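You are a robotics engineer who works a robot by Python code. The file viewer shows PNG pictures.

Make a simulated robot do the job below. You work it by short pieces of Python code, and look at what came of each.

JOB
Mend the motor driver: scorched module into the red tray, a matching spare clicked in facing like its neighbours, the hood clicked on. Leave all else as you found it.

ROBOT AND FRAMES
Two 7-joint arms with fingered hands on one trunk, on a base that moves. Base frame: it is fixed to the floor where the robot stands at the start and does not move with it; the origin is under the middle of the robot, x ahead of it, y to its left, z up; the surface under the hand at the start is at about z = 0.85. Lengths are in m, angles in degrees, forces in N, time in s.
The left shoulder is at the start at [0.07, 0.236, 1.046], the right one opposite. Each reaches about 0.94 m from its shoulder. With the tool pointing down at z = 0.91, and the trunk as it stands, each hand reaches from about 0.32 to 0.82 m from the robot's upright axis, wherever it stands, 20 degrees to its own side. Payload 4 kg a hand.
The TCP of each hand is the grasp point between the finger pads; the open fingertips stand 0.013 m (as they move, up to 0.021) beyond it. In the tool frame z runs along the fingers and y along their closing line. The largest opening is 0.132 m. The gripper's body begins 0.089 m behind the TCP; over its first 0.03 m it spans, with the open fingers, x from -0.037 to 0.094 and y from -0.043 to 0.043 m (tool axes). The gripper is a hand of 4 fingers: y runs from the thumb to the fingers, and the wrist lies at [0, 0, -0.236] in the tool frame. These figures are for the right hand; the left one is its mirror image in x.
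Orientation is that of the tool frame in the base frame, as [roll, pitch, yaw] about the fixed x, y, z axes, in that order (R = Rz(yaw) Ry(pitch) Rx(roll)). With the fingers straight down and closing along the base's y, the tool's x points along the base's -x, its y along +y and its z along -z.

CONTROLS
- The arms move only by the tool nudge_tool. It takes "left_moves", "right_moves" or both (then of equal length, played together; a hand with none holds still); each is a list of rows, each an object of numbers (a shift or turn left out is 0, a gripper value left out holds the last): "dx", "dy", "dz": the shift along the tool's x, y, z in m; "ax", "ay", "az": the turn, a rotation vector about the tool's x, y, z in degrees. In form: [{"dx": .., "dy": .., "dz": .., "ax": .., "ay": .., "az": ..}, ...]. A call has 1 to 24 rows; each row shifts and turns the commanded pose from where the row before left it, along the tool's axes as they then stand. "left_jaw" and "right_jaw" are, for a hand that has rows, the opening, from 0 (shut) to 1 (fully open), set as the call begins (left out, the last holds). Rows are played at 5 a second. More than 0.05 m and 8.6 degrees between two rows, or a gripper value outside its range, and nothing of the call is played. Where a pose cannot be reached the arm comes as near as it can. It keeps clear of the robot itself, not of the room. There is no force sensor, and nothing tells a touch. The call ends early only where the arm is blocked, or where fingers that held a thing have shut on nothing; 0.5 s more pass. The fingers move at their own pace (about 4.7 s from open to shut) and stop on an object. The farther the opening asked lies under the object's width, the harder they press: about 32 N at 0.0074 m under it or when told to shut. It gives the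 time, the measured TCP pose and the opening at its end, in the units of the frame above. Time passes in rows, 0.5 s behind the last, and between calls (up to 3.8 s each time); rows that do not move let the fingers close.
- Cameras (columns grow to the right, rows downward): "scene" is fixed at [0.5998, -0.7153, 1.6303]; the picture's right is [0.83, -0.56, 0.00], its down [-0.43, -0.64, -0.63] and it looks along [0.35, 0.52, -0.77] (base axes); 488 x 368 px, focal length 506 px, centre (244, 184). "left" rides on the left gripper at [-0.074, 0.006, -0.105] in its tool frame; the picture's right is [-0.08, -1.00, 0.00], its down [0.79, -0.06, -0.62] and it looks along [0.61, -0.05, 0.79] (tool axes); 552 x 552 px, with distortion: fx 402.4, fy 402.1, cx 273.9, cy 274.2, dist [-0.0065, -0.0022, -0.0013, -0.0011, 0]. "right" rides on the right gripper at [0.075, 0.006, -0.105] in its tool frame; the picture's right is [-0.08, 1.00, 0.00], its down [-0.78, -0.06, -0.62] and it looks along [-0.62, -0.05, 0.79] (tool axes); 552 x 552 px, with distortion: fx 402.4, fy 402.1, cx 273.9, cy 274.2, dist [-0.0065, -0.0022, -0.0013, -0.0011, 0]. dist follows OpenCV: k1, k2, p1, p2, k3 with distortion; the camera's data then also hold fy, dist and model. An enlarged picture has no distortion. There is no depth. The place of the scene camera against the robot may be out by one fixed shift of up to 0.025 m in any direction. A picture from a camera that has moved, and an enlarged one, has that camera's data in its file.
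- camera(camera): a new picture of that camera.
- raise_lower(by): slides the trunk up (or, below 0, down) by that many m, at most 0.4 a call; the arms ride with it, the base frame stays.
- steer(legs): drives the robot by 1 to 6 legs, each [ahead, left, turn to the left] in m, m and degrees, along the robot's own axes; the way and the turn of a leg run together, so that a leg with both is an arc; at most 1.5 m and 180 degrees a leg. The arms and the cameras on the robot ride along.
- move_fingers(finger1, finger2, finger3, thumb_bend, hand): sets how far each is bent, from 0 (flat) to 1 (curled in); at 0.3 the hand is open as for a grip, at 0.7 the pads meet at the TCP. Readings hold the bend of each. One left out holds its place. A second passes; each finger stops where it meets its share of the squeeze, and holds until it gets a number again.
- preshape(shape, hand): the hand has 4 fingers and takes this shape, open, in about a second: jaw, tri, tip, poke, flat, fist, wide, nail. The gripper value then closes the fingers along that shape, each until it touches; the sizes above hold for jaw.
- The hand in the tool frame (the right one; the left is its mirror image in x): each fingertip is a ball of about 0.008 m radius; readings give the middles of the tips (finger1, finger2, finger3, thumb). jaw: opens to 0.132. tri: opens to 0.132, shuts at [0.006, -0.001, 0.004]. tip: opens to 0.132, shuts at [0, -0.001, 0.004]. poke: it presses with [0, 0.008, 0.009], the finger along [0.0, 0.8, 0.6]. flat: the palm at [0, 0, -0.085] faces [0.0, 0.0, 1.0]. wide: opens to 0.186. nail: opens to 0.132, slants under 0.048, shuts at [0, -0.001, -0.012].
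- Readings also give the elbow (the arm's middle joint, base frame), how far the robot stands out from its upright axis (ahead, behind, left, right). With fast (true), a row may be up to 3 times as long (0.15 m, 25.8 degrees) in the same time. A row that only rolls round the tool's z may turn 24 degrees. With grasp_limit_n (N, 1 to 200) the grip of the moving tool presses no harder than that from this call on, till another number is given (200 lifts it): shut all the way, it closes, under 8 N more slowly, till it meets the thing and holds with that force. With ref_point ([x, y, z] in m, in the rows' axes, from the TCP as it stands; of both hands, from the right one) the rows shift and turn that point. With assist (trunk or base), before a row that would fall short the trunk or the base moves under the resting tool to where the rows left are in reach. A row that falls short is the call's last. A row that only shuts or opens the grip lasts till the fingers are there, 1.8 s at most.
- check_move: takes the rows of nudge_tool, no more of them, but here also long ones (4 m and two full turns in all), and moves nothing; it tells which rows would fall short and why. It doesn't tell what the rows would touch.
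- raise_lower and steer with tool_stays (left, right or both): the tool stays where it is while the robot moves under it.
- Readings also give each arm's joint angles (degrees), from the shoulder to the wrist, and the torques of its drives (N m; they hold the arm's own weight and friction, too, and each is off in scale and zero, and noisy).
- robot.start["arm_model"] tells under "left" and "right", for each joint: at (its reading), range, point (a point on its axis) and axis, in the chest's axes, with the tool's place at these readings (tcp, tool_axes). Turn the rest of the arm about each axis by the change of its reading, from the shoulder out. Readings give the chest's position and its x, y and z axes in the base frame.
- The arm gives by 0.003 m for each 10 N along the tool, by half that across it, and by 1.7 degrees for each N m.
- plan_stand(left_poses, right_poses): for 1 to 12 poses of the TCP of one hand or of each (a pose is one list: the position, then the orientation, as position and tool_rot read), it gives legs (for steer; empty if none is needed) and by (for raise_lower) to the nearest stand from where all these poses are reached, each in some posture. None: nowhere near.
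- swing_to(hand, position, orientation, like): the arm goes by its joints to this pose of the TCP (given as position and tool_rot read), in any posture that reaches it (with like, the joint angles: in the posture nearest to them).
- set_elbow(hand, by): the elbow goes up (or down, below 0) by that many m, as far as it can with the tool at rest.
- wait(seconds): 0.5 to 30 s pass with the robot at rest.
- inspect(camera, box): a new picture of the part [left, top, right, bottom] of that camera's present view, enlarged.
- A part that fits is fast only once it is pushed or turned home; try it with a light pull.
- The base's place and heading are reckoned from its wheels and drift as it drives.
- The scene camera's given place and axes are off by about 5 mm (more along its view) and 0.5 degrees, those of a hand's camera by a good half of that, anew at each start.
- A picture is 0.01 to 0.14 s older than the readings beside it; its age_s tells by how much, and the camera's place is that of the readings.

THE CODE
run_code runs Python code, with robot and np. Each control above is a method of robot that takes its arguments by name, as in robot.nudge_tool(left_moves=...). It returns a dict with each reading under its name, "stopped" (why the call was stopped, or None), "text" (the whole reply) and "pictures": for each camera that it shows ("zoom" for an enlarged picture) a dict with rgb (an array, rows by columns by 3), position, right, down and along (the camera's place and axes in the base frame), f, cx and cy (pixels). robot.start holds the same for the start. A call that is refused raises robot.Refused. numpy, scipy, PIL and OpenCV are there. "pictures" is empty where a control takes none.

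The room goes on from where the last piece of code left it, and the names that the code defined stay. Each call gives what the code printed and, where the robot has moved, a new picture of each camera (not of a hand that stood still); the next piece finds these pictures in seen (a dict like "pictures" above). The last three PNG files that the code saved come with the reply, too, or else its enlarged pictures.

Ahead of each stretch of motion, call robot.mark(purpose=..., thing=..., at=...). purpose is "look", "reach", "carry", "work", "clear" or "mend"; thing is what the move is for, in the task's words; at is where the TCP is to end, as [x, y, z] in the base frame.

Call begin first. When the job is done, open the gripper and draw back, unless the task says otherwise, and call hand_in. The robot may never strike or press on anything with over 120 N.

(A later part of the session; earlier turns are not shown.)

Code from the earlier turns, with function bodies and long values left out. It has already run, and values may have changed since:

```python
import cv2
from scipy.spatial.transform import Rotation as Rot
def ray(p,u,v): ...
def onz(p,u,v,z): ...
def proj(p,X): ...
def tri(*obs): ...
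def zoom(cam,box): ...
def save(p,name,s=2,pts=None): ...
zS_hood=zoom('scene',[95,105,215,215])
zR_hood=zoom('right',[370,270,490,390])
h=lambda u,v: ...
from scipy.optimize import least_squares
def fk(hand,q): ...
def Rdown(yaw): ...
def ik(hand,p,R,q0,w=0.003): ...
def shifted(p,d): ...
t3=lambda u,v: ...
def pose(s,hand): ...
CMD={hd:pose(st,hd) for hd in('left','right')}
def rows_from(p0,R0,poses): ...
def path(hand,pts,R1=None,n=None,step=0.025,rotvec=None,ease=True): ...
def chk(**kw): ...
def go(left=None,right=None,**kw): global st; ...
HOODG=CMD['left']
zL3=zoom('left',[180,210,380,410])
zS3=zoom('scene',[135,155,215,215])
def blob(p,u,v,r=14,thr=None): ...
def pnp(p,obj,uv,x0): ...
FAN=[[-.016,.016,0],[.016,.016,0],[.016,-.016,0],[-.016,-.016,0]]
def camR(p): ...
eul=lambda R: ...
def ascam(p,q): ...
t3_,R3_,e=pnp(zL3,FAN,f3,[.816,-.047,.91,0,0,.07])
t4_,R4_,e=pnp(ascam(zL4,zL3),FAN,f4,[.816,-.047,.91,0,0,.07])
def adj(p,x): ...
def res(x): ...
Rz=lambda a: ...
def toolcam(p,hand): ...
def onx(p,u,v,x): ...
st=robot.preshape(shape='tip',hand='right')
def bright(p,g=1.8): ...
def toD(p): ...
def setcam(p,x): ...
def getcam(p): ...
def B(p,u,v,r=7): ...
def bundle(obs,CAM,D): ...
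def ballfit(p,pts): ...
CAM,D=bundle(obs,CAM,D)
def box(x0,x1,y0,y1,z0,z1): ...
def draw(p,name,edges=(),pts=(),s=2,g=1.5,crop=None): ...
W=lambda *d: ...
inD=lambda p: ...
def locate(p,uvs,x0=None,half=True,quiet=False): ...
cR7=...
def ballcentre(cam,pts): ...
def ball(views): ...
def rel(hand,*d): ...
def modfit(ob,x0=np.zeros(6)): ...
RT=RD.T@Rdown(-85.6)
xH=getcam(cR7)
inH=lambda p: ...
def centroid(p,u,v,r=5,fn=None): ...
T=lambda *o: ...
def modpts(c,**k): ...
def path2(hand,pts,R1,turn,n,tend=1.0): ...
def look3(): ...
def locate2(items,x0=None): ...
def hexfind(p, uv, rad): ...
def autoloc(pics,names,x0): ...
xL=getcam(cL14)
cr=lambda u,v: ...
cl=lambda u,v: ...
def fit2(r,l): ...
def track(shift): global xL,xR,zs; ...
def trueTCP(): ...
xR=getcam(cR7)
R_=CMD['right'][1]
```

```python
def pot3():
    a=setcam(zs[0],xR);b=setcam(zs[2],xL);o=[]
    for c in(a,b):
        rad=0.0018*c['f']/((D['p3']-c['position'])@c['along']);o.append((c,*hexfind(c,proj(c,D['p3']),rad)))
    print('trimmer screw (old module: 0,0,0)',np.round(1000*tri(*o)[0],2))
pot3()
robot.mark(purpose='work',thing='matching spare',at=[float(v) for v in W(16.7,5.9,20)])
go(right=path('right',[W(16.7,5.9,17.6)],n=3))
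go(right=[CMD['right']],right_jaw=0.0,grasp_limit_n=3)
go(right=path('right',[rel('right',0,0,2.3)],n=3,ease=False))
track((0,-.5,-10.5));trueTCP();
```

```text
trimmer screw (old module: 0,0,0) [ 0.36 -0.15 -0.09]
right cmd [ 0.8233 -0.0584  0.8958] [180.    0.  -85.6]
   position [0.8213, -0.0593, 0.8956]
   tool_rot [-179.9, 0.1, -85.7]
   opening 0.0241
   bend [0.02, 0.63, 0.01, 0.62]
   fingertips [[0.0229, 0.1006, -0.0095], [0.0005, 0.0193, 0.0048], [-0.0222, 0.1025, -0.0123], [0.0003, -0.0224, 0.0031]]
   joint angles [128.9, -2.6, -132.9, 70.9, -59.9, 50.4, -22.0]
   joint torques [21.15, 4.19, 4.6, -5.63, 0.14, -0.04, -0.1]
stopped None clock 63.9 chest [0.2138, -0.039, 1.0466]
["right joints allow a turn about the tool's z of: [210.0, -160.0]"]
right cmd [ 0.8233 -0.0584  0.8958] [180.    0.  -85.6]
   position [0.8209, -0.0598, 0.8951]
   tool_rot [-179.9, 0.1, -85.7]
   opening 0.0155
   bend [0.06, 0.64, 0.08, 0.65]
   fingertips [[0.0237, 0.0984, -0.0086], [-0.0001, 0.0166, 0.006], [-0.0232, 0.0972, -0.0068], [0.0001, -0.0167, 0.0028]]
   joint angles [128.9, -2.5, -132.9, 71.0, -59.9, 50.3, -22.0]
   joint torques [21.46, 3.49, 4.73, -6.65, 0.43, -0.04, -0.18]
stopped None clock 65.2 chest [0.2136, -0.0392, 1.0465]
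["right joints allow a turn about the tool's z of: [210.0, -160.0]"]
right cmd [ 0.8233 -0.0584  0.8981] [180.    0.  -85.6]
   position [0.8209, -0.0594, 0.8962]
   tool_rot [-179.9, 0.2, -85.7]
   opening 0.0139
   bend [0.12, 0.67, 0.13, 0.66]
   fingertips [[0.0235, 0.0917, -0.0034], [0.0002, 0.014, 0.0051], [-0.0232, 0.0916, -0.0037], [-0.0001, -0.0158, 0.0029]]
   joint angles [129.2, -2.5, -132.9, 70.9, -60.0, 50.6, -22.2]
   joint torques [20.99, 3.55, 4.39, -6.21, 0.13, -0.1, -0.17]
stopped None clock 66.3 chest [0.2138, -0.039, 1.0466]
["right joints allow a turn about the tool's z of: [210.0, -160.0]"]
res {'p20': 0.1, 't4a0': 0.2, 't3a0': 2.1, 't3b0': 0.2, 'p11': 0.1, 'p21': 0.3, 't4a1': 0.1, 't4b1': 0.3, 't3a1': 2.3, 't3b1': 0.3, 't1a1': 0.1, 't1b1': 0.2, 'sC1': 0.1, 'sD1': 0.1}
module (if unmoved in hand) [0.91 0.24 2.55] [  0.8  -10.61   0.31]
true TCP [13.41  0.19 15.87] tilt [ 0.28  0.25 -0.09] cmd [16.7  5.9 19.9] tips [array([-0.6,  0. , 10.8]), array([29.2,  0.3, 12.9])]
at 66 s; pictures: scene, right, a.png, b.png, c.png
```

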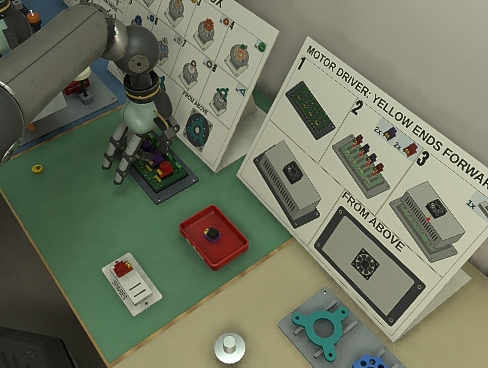

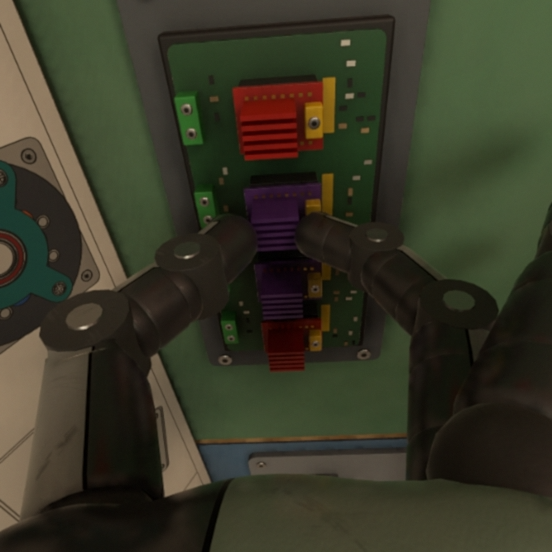

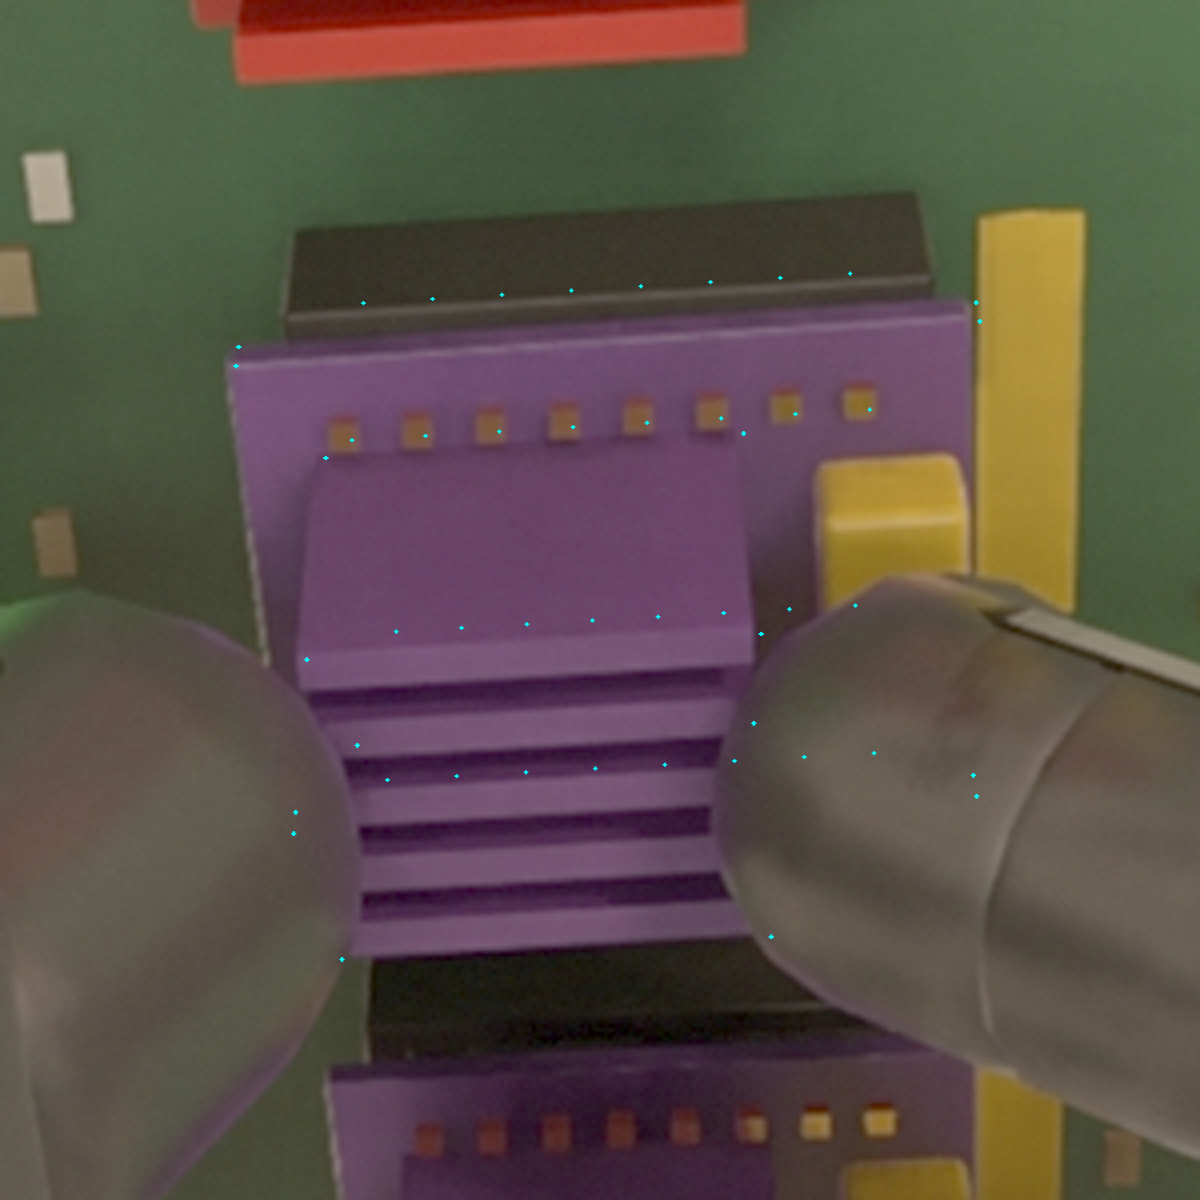

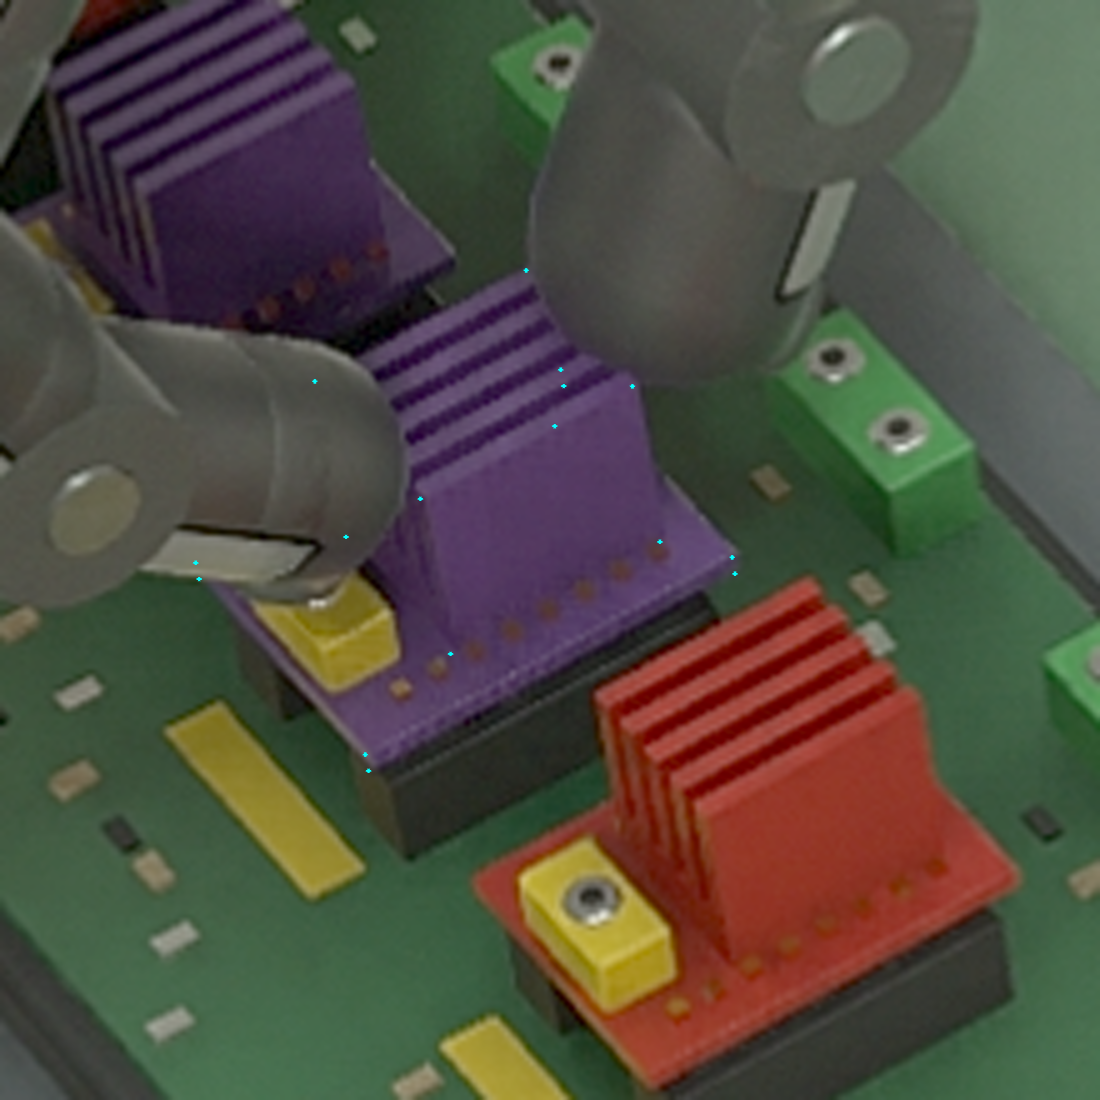

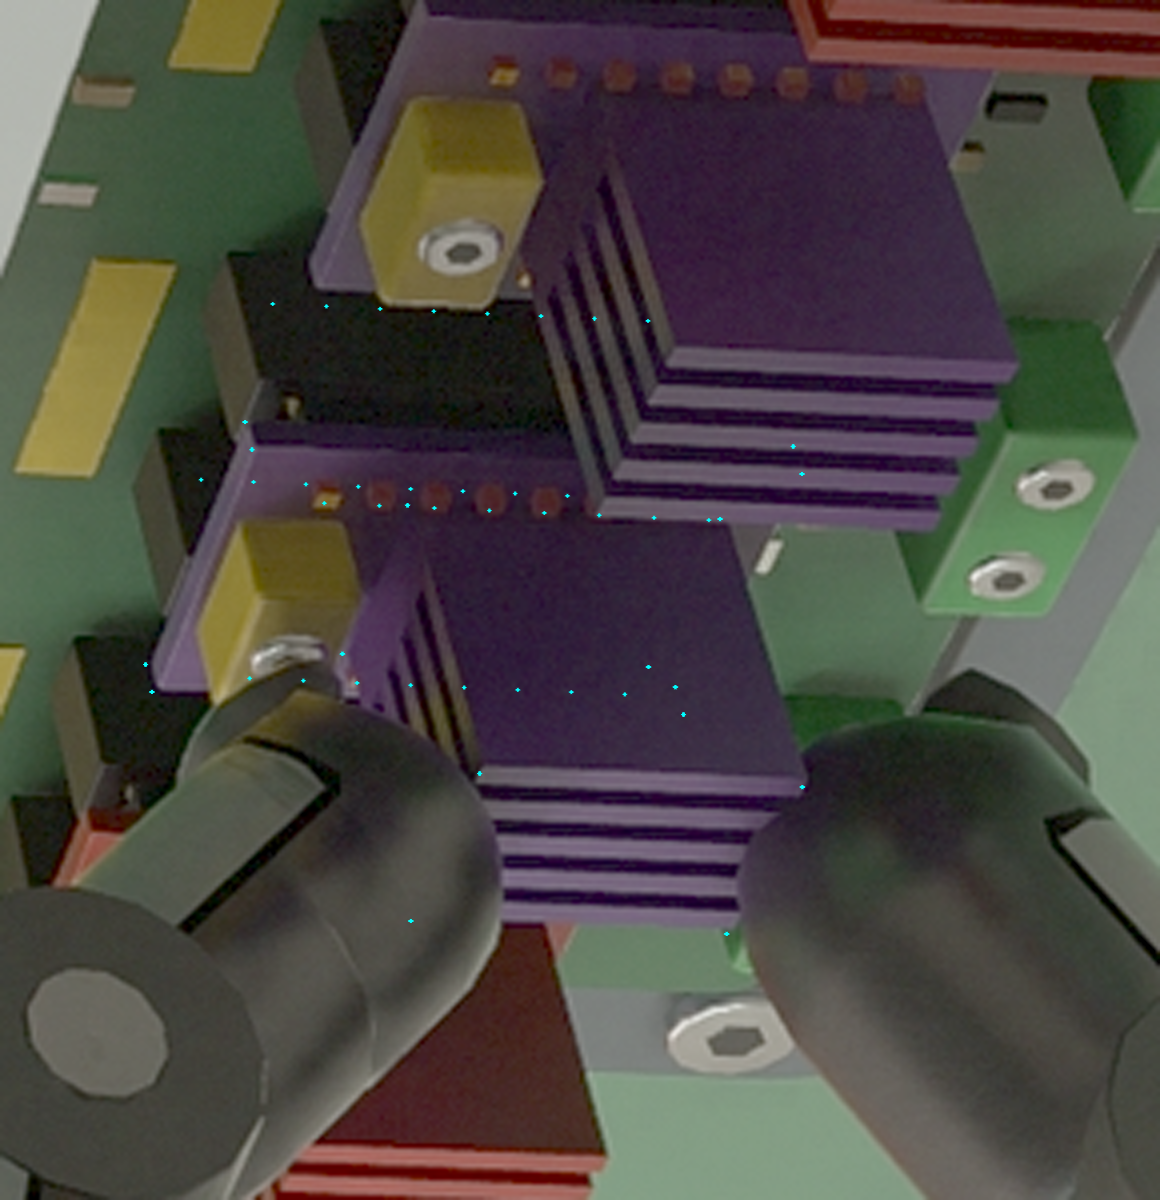

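```python
robot.mark(purpose='clear',thing='matching spare',at=[0.64,-0.22,0.985])
R_=CMD['right'][1]
ps=[(rel('right',0,0,0.3),R_),(rel('right',0,0,0.8),R_)]+path('right',[rel('right',0,0,70),[0.76,-0.13,0.98],[0.64,-0.22,0.985]],Rdown(218),n=15)
go(right=ps,right_jaw=1.0,grasp_limit_n=200)
zL20=zoom('left',[180,200,380,400]);zS20=zoom('scene',[105,125,205,205]);R20=robot.camera(camera='right')['pictures']['right']
zR20=zoom('right',[200,260,450,460]);zL20d=zoom('left',[325,335,445,455])
f20=[blob(zL20,*proj(ascam(zL20,zL3),t4_+R4_@np.array(o))) for o in FAN];print(f20)
t20,R20_,e=pnp(ascam(zL20,zL3),FAN,f20,[.816,-.047,.91,0,0,.07]);print(t20,eul(R20_),e,t20-t4_)
save(zS20,'a.png');save(bright(zR20,1.4),'b.png')
```

```text
right cmd [ 0.64  -0.22   0.985] [-180.    0. -142.]
   position [0.6384, -0.2205, 0.9845]
   tool_rot [-179.9, 0.1, -141.7]
   opening 0.1318
   bend [0.02, 0.3, 0.03, 0.26]
   fingertips [[0.0233, 0.1024, -0.0118], [0.0007, 0.0738, 0.0049], [-0.0231, 0.1001, -0.0093], [-0.0004, -0.0754, 0.0036]]
   joint angles [152.8, 34.3, -122.9, 118.0, -73.5, 46.6, 37.4]
   joint torques [11.91, -4.34, 6.03, -5.4, 0.12, 0.12, -0.16]
stopped None clock 73.2 chest [0.2135, -0.0395, 1.0463]
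["right joints allow a turn about the tool's z of: [130.0, -210.0]"]
[(np.float64(111.64), np.float64(135.22666666666666), 225), (np.float64(451.52314814814815), np.float64(159.12037037037038), 216), (np.float64(399.328125), np.float64(392.9609375), 128), (np.float64(112.67424242424242), np.float64(375.280303030303), 132)]
[ 0.8156 -0.0474  0.9026] [-0.7113 -0.6291  4.5055] 0.04829276096167234 [0.0002 0.0001 0.0002]
at 73 s; pictures: scene, right, a.png, b.png
```

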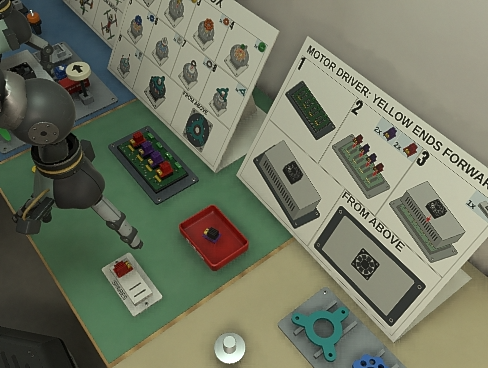

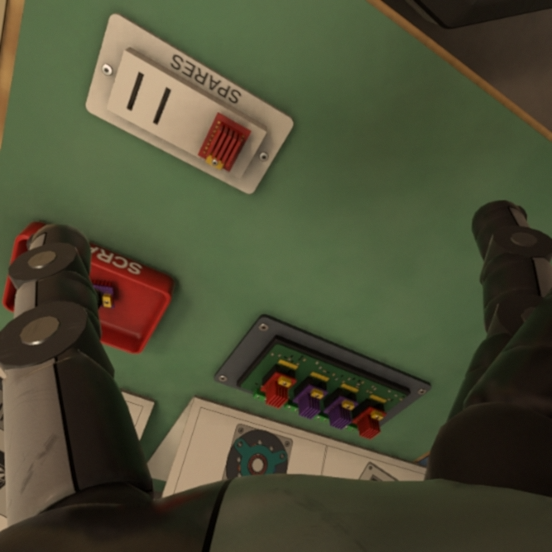

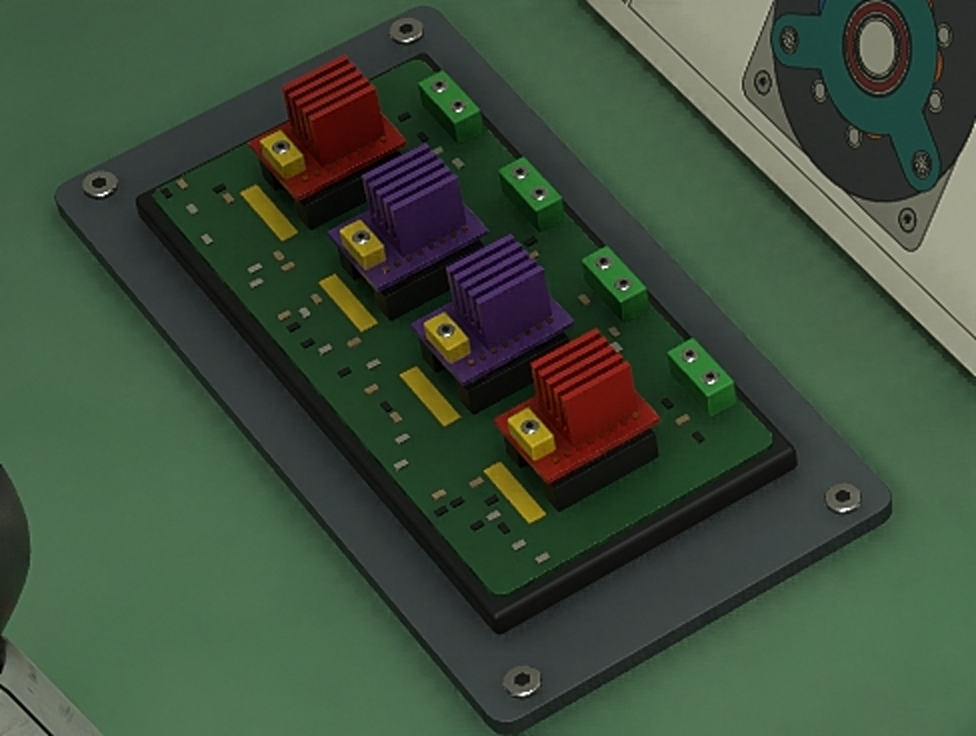

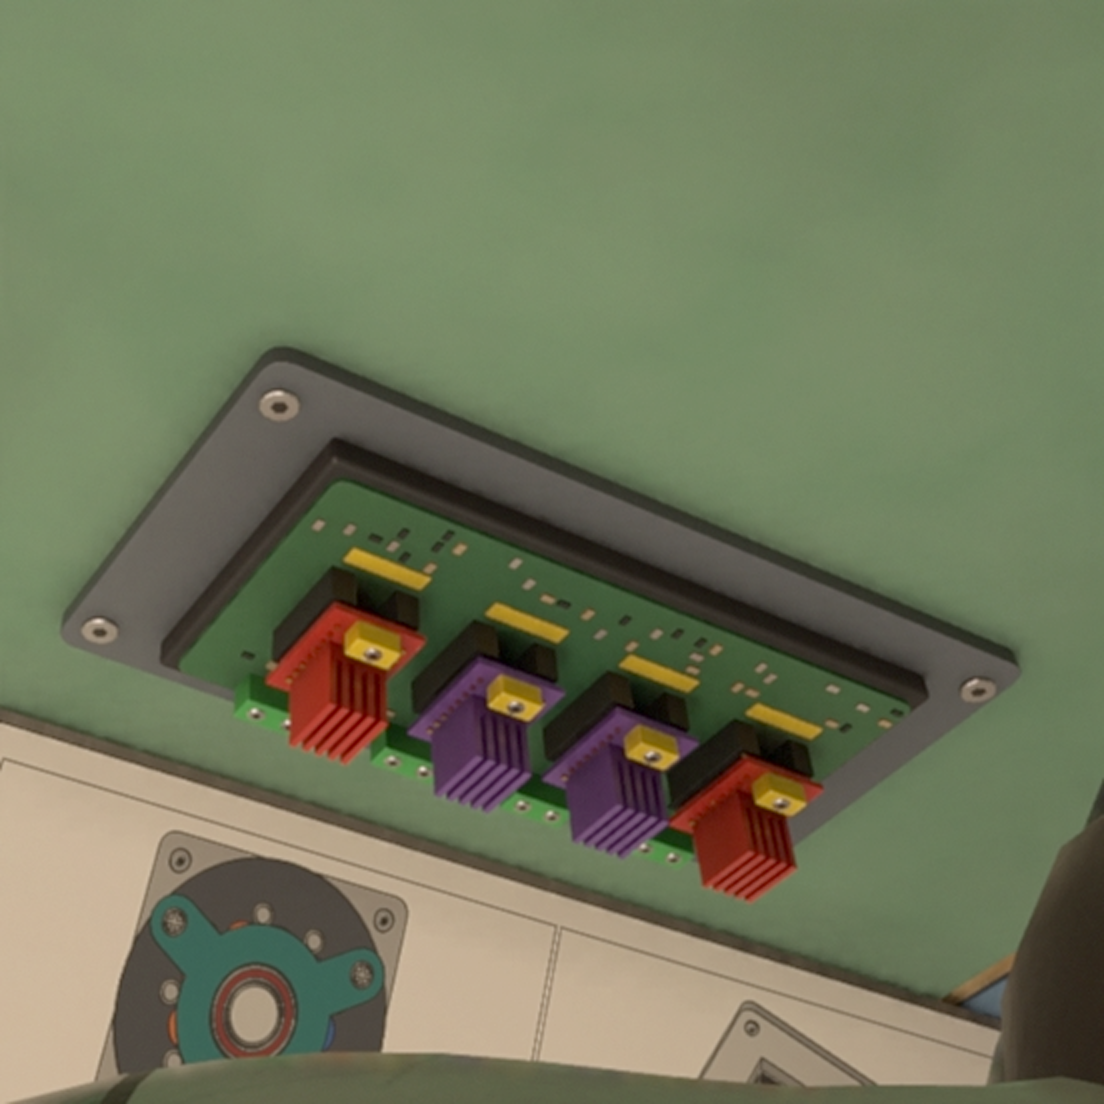

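```python
cR20=locate(zR20,dict(sA=(279,407),sB=(99,632),sD=(980,691),p4=(373,654),p3=(516,706),p2=(652,756),p1=(781,803),t4b=(255,713),t3b=(391,761),t2b=(522,806),t2a=(551,817),t1a=(673,858)))
dR=R3_@R20_.T;pS=t3_+dR@(HOODG[0]-t20);RS=dR@HOODG[1];print(pS,eul(RS))
robot.mark(purpose='carry',thing='hood',at=[float(v) for v in pS])
ps=path('left',[[0.70,0.06,0.985],[pS[0]-0.01,pS[1]+0.008,0.98],pS+[0,0,0.05]],RS,n=11)
ps+=[(pS+[0,0,d],RS) for d in(0.04,0.029,0.019,0.011)]
go(left=ps)
def lookhood():
    global hz
    hz=dict(L=zoom('left',[180,200,380,400]),S=zoom('scene',[135,150,216,211]),R=zoom('right',[200,260,450,460]),S2=zoom('scene',[95,105,215,215]))
    save(bright(hz['S'],1.4),'a.png');save(bright(hz['R'],1.5),'b.png');save(bright(hz['S2'],1.4),'c.png')
lookhood()
```

```text
locate rms 0.4 12
[ 0.8159 -0.0462  0.889 ] [179.2367   0.7528 -85.693 ]
left cmd [ 0.8159 -0.0462  0.9   ] [179.2367   0.7528 -85.693 ]
   position [0.8145, -0.0461, 0.9015]
   tool_rot [179.0, 0.6, -85.7]
   opening 0.0744
   bend [0.48, 0.48, 0.48, 0.47]
   fingertips [[-0.0233, 0.0449, 0.0051], [0.0001, 0.0448, 0.0055], [0.0232, 0.0444, 0.0044], [0.0001, -0.0501, 0.0027]]
   joint angles [127.5, -7.4, -130.9, 64.9, -65.2, 53.0, -16.2]
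   joint torques [22.4, 4.03, 5.87, -7.86, 0.19, 0.01, -0.24]
stopped None clock 77.2 chest [0.2141, -0.0401, 1.0463]
["left joints allow a turn about the tool's z of: [170.0, -200.0]"]
at 77 s; pictures: scene, left, a.png, b.png, c.png
```

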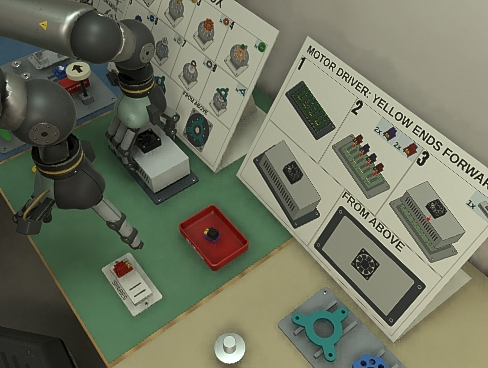

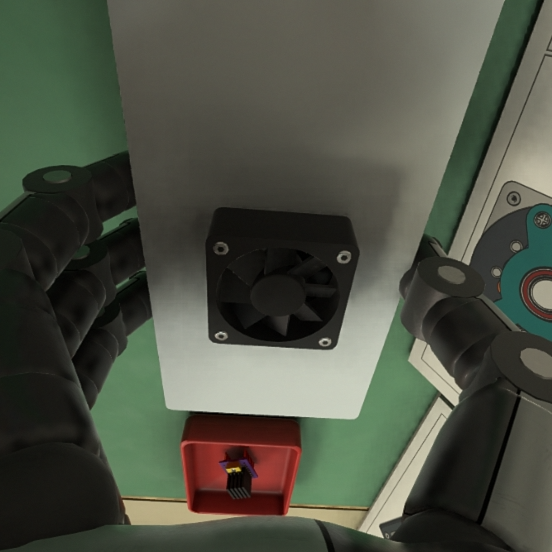

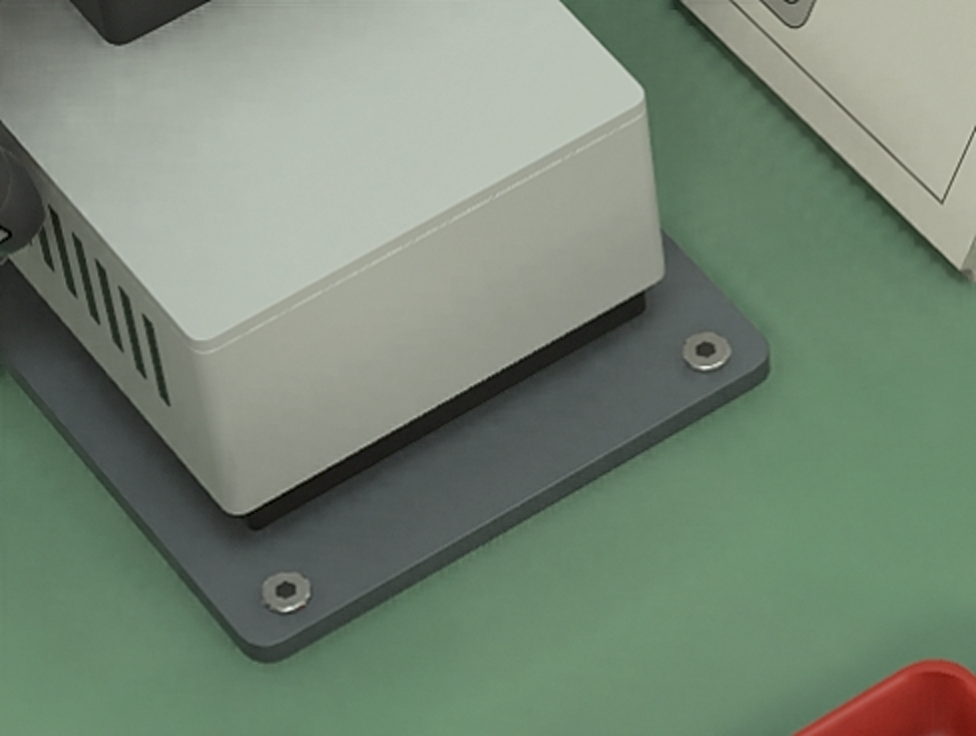

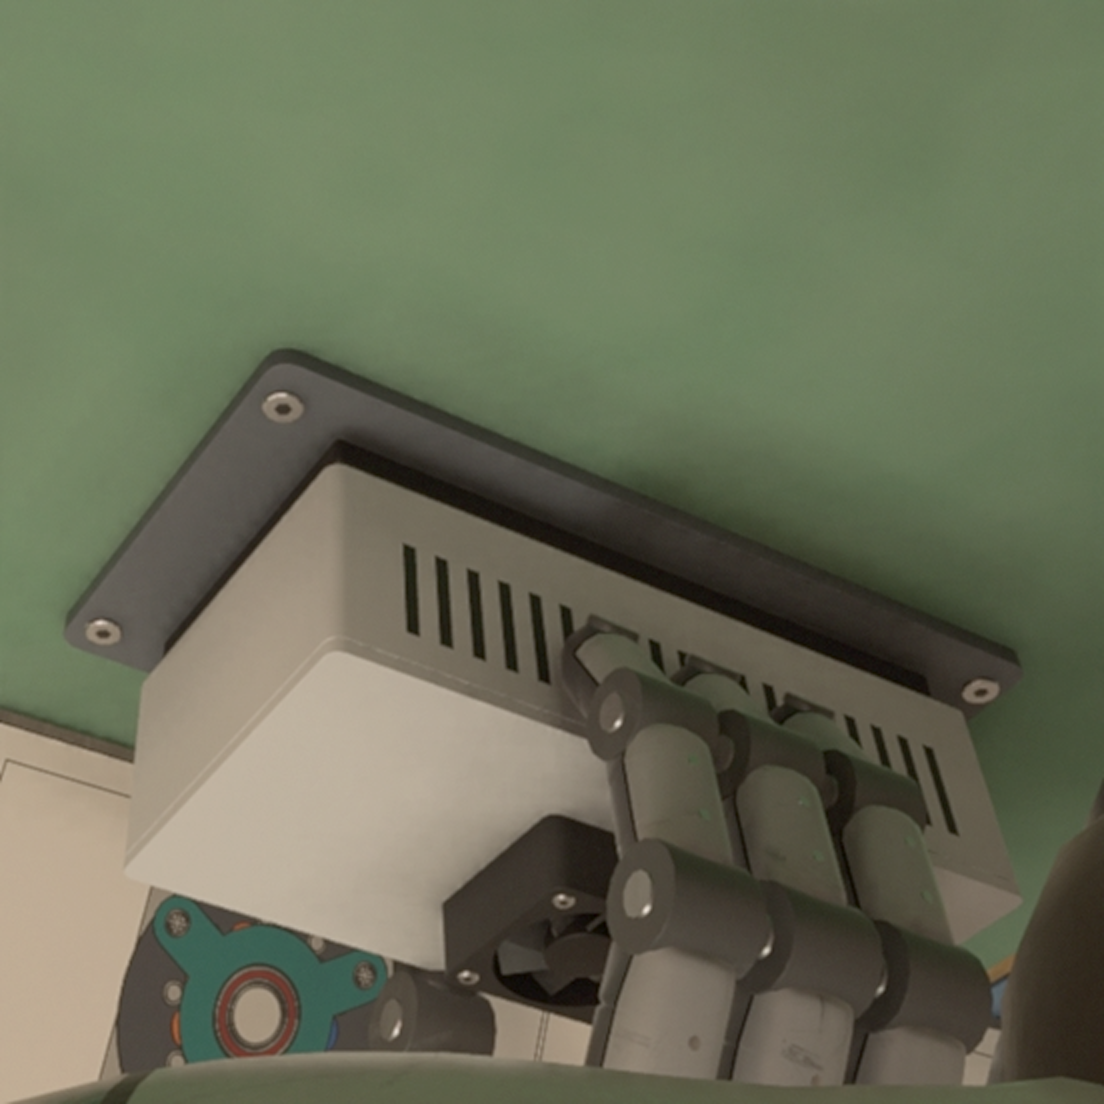

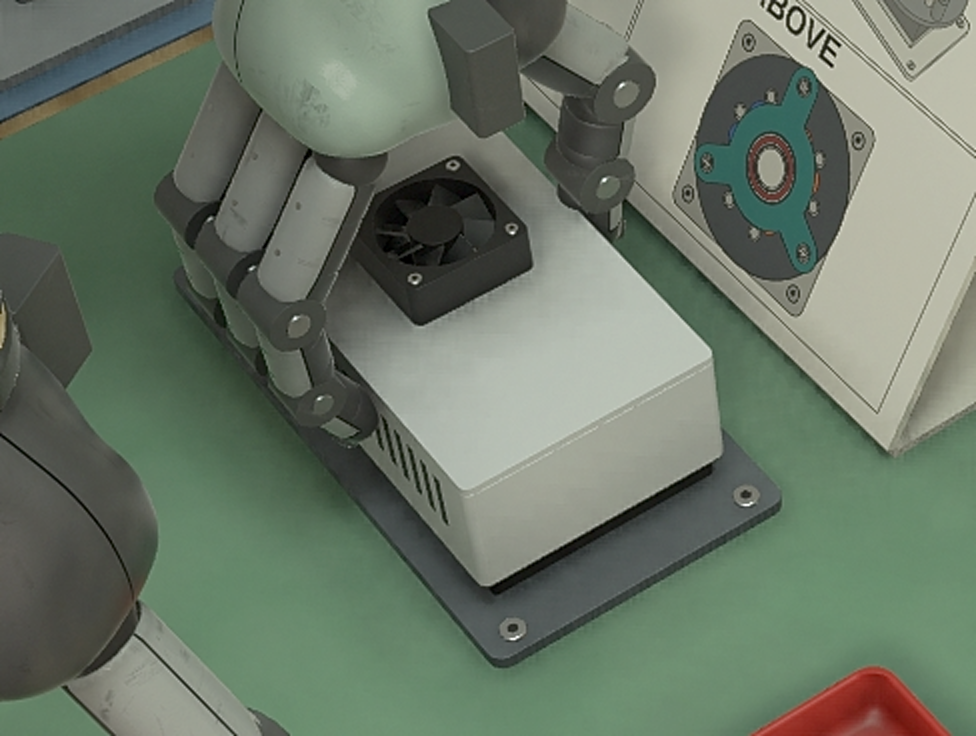

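```python
Cx,Cy=(D['sA'][0]+D['sB'][0])/2,(D['sA'][1]+D['sD'][1])/2
cS0=setcam(zS_hood,CAM['S'])
cR0=locate(zR_hood,dict(sA=(379,229),sB=(334,750))) 
FS=np.array([onz(cS0,*blob(zS_hood,*h(*uv),r=3)[:2],0.032) for uv in[(365,240),(461,190),(519,255),(423,304)]]);print(1000*FS,1000*FS.mean(0),1000*Cx,1000*Cy)
def smallloc(p,x0,uvs):
    s=least_squares(lambda x:np.r_[np.concatenate([proj(setcam(p,x0+x),D[n])-uv for n,uv in uvs.items()]),x[:3]*500],np.zeros(6),x_scale=1e-3);return setcam(p,x0+s.x)
def rcam():
    uv={}
    for n in('sA','sB','sD'):
        q=proj(cR20,D[n]);a=np.array(hexfind(zR20,q,9));b=np.array(hexfind(hz['R'],q,9));uv[n]=q+b-a
    return smallloc(hz['R'],getcam(cR20),uv)
def hoodfit(ob):
    seat=[(cS0,'f0',(365,240)),(cS0,'f1',(461,190)),(cS0,'f2',(519,255)),(cS0,'f3',(423,304)),(setcam(zS3,CAM['S']),'v1t',(162,331)),(setcam(zS3,CAM['S']),'v1b',(182,392))][:4]
    def f(x):
        zf,xw,yv,zb,zt,dx,dy=x[6:]
        M={'f%d'%i:np.array(o)+[0,0,zf] for i,o in enumerate(FAN)}
        M.update(v1b=np.array([xw,-yv,zb]),v1t=np.array([xw,-yv,zt]),vnb=np.array([xw,yv,zb]),vnt=np.array([xw,yv,zt]))
        R=Rot.from_rotvec(x[3:6]).as_matrix();C=np.array([Cx+dx,Cy+dy,-.0255])
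        return np.r_[np.concatenate([proj(c,C+x[:3]+R@M[n])-np.array(h(*uv)) for c,n,uv in ob]+[proj(c,C+M[n])-np.array(h(*uv)) for c,n,uv in seat]),dx*5000,dy*5000,x[3:6]*60]
    s=least_squares(f,np.r_[0,0,.01,0,0,0,.057,-.041,.063,.012,.034,0,0],x_scale=1e-3)
    print('hood offset',np.round(1000*s.x[:3],2),'rot',np.round(np.degrees(s.x[3:6]),2),'model',np.round(1000*s.x[6:],1),'rms',np.sqrt(np.mean(s.fun**2)));return s.x
cR=rcam();c1=setcam(hz['S'],CAM['S']);c2=setcam(hz['S2'],CAM['S'])
x=hoodfit([(c2,'f1',(453,164)),(c2,'f2',(511,229)),(c2,'f3',(414,278)),(cR,'f3',(563,902)),(cR,'f2',(468,978)),(c1,'v1t',(148,316)),(c1,'v1b',(168,405)),(cR,'v1b',(408,546)),(cR,'v1t',(413,633)),(cR,'vnb',(929,747)),(cR,'vnt',(953,833))])
print('rim corners',T((setcam(zS20,CAM['S']),(499,633)),(cR20,(335,438))),T((setcam(zS20,CAM['S']),(497,617)),(cR20,(335,457))))
```

```text
locate rms 0.0 2
[[-5.4147 33.282  32.    ]
 [27.3744 33.7703 32.    ]
 [27.1307  1.7145 32.    ]
 [-4.9446  1.8045 32.    ]] [11.0365 17.6428 32.    ] 10.804355142074526 17.0292151992673
hood offset [-0.85  0.19 11.51] rot [-0.02  0.11 -0.11] model [ 58.  -41.2  63.3  13.2  33.4   0.   -0. ] rms 0.746702059711304
rim corners [-25.83 -57.54 -25.73] [-25.42 -57.23 -21.09]
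at 77 s; pictures: none, as the robot has not moved
```

```python
R_=Rz(0.1)@CMD['left'][1]
go(left=[(rel('left',0.8,-0.2,-1.5),R_),(rel('left',0.9,-0.2,-3.5),R_),(rel('left',0.9,-0.2,-5.5),R_),(rel('left',0.9,-0.2,-7.5),R_),(rel('left',0.9,-0.2,-9),R_)])
lookhood()
```

```text
left cmd [ 0.8168 -0.0464  0.891 ] [179.2367   0.7528 -85.593 ]
   position [0.8151, -0.0455, 0.8916]
   tool_rot [179.0, 0.7, -85.7]
   opening 0.0742
   bend [0.48, 0.48, 0.48, 0.47]
   fingertips [[-0.0233, 0.0449, 0.0051], [0.0001, 0.0448, 0.0055], [0.0232, 0.0444, 0.0044], [0.0001, -0.0501, 0.0027]]
   joint angles [126.6, -7.0, -130.5, 65.5, -64.9, 51.7, -15.6]
   joint torques [22.49, 4.6, 6.65, -7.75, 0.09, 0.05, -0.15]
stopped None clock 78.7 chest [0.2142, -0.0402, 1.0463]
["left joints allow a turn about the tool's z of: [170.0, -200.0]"]
at 79 s; pictures: scene, left, a.png, b.png, c.png
```

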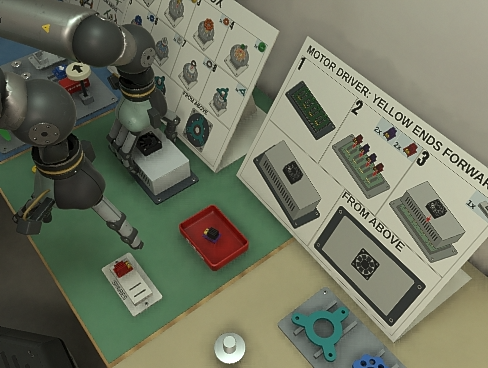

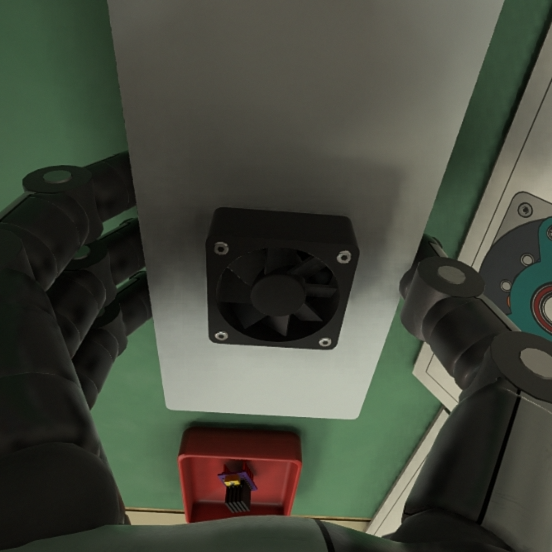

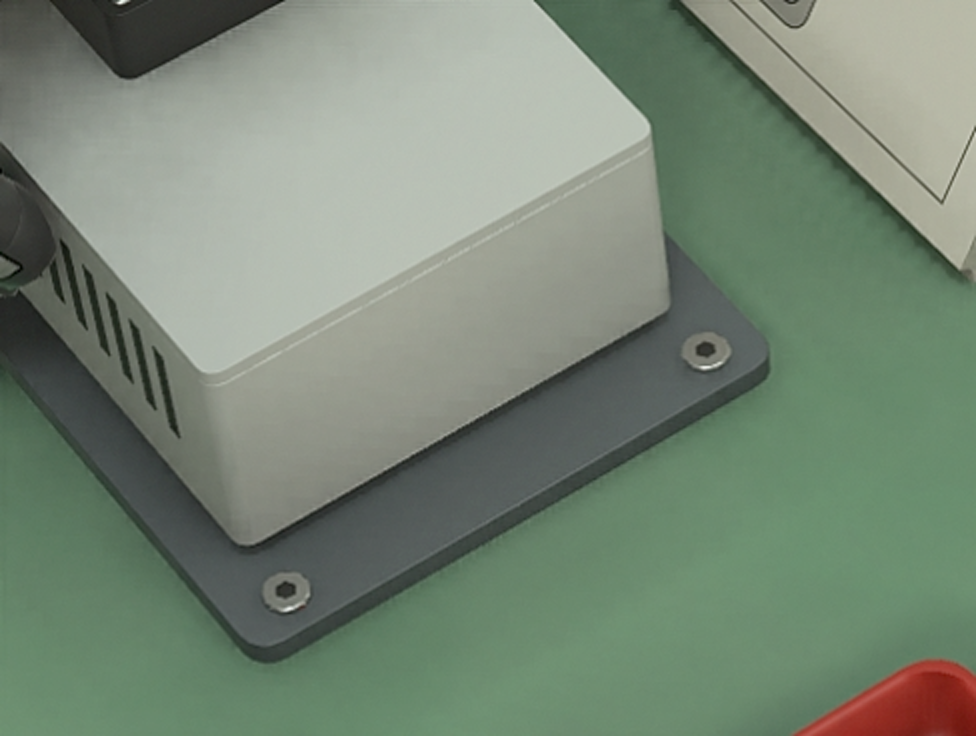

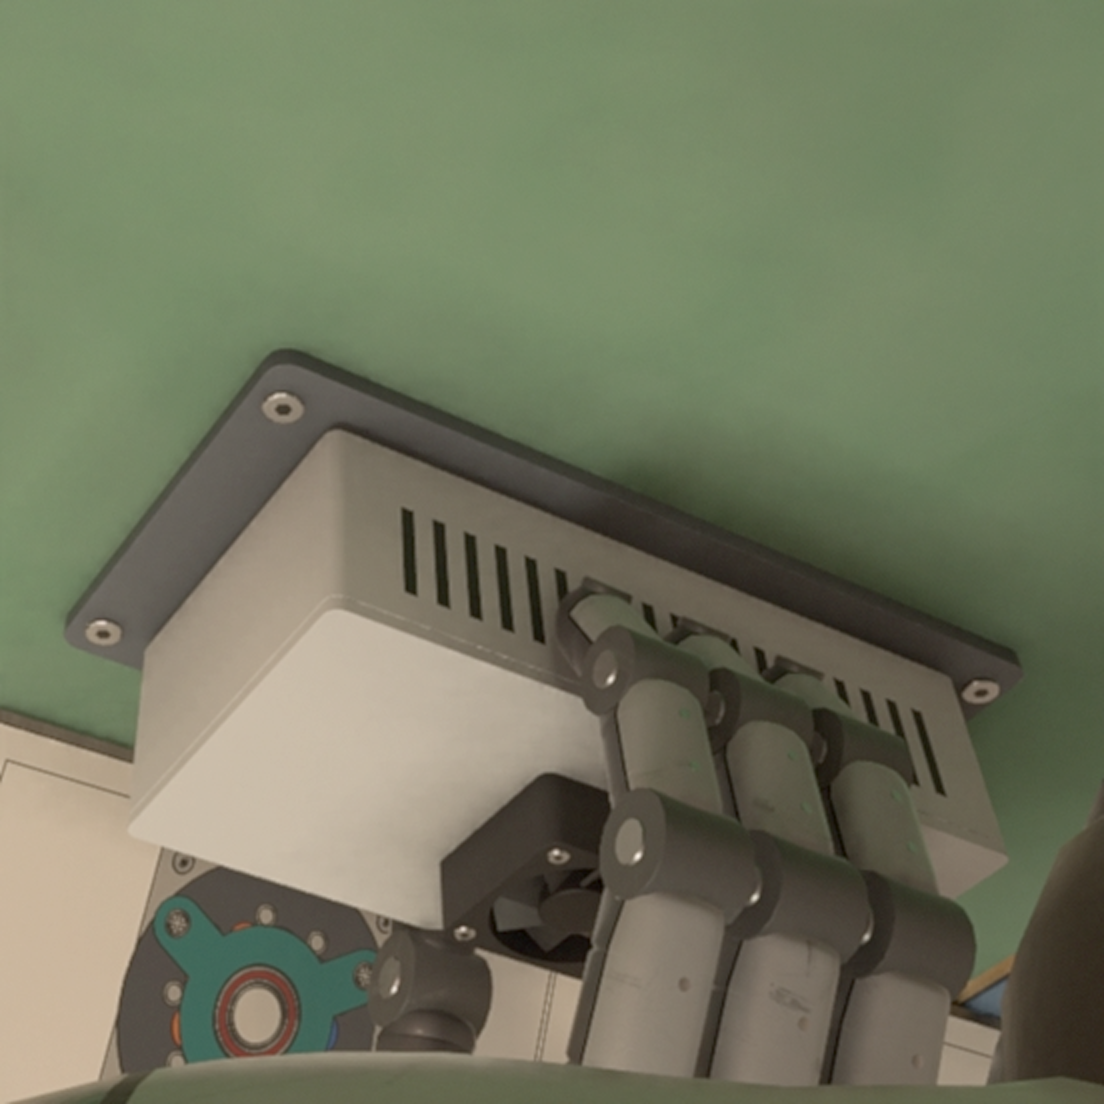

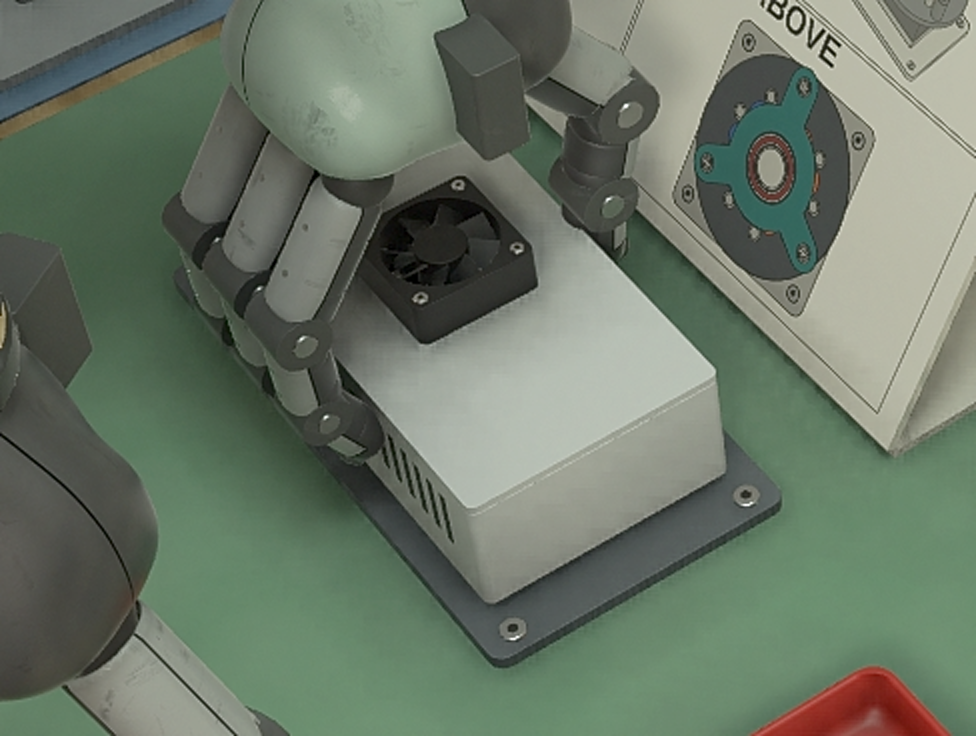

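```python
F0=[np.array(blob(zS_hood,*h(*uv),r=3)[:2]) for uv in[(461,190),(519,255),(423,304)]]
def hoodstate():
    p=hz['S2'];g=lambda q:q['rgb'].astype(np.float32).mean(2);o=[]
    for uv in[(461,190),(519,255),(423,304),(476,516),(712,384),(492,604),(722,478)]:
        a,b=[int(round(w)) for w in h(*uv)]
        M=cv2.matchTemplate(g(p)[b-10:b+11,a-10:a+11],g(zS_hood)[b-5:b+6,a-5:a+6],cv2.TM_CCOEFF_NORMED);M=cv2.resize(M,None,fx=20,fy=20,interpolation=cv2.INTER_CUBIC);j,i=np.unravel_index(M.argmax(),M.shape)
        o.append(((i+.5)/20-5.5,(j+.5)/20-5.5))
    print('pixel shift against the start (1 px up is about 1 mm high)',np.round(o,2).tolist(),p['f'])
    f=[hexfind(hz['L'],proj(ascam(hz['L'],zL3),HT[0]+HT[1]@np.array(o_)),17) for o_ in FAN]
    t,R,e=pnp(ascam(hz['L'],zL3),FAN,f,[.816,-.047,.905,0,0,.07]);print('in hand',np.round(1000*(t-t20),2),eul(R),e)
HT=(t20,R20_);hoodstate()
robot.mark(purpose='work',thing='hood',at=[float(v) for v in rel('left',0,0,-10)])
R_=CMD['left'][1];pH=CMD['left'][0]
go(left=[(rel('left',0.2,-0.1,-d),R_) for d in(2,4,6,8,10)])
lookhood();hoodstate()
```

```text
pixel shift against the start (1 px up is about 1 mm high) [[-0.92, -3.22], [-0.88, -3.08], [-1.08, -3.22], [-1.03, -3.02], [-0.67, -3.08], [-0.83, -2.72], [-0.53, -2.92]] 1691.2
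in hand [ 0.03  0.02 -0.  ] [-0.7578 -0.5887  4.5111] 0.028011695188013164
left cmd [ 0.817  -0.0464  0.881 ] [179.2367   0.7528 -85.593 ]
   position [0.8149, -0.0467, 0.8888]
   tool_rot [179.3, 0.5, -85.7]
   opening 0.0744
   bend [0.48, 0.48, 0.48, 0.47]
   fingertips [[-0.0233, 0.0449, 0.0051], [0.0001, 0.0448, 0.0055], [0.0232, 0.0444, 0.0044], [0.0001, -0.0501, 0.0027]]
   joint angles [126.1, -6.9, -130.4, 65.4, -64.5, 51.0, -15.4]
   joint torques [13.84, 2.67, 2.39, -2.24, -0.1, -0.51, -0.19]
stopped None clock 79.9 chest [0.2111, -0.0398, 1.047]
["left joints allow a turn about the tool's z of: [170.0, -200.0]"]
pixel shift against the start (1 px up is about 1 mm high) [[-0.03, -0.17], [-0.08, 0.08], [0.08, -0.03], [0.08, -0.03], [0.03, 0.08], [-0.03, -0.03], [0.03, -0.03]] 1691.2
in hand [ 0.16 -0.17  0.78] [-0.4986 -0.3714  4.4935] 0.09488282383665592
at 80 s; pictures: scene, left, a.png, b.png, c.png
```

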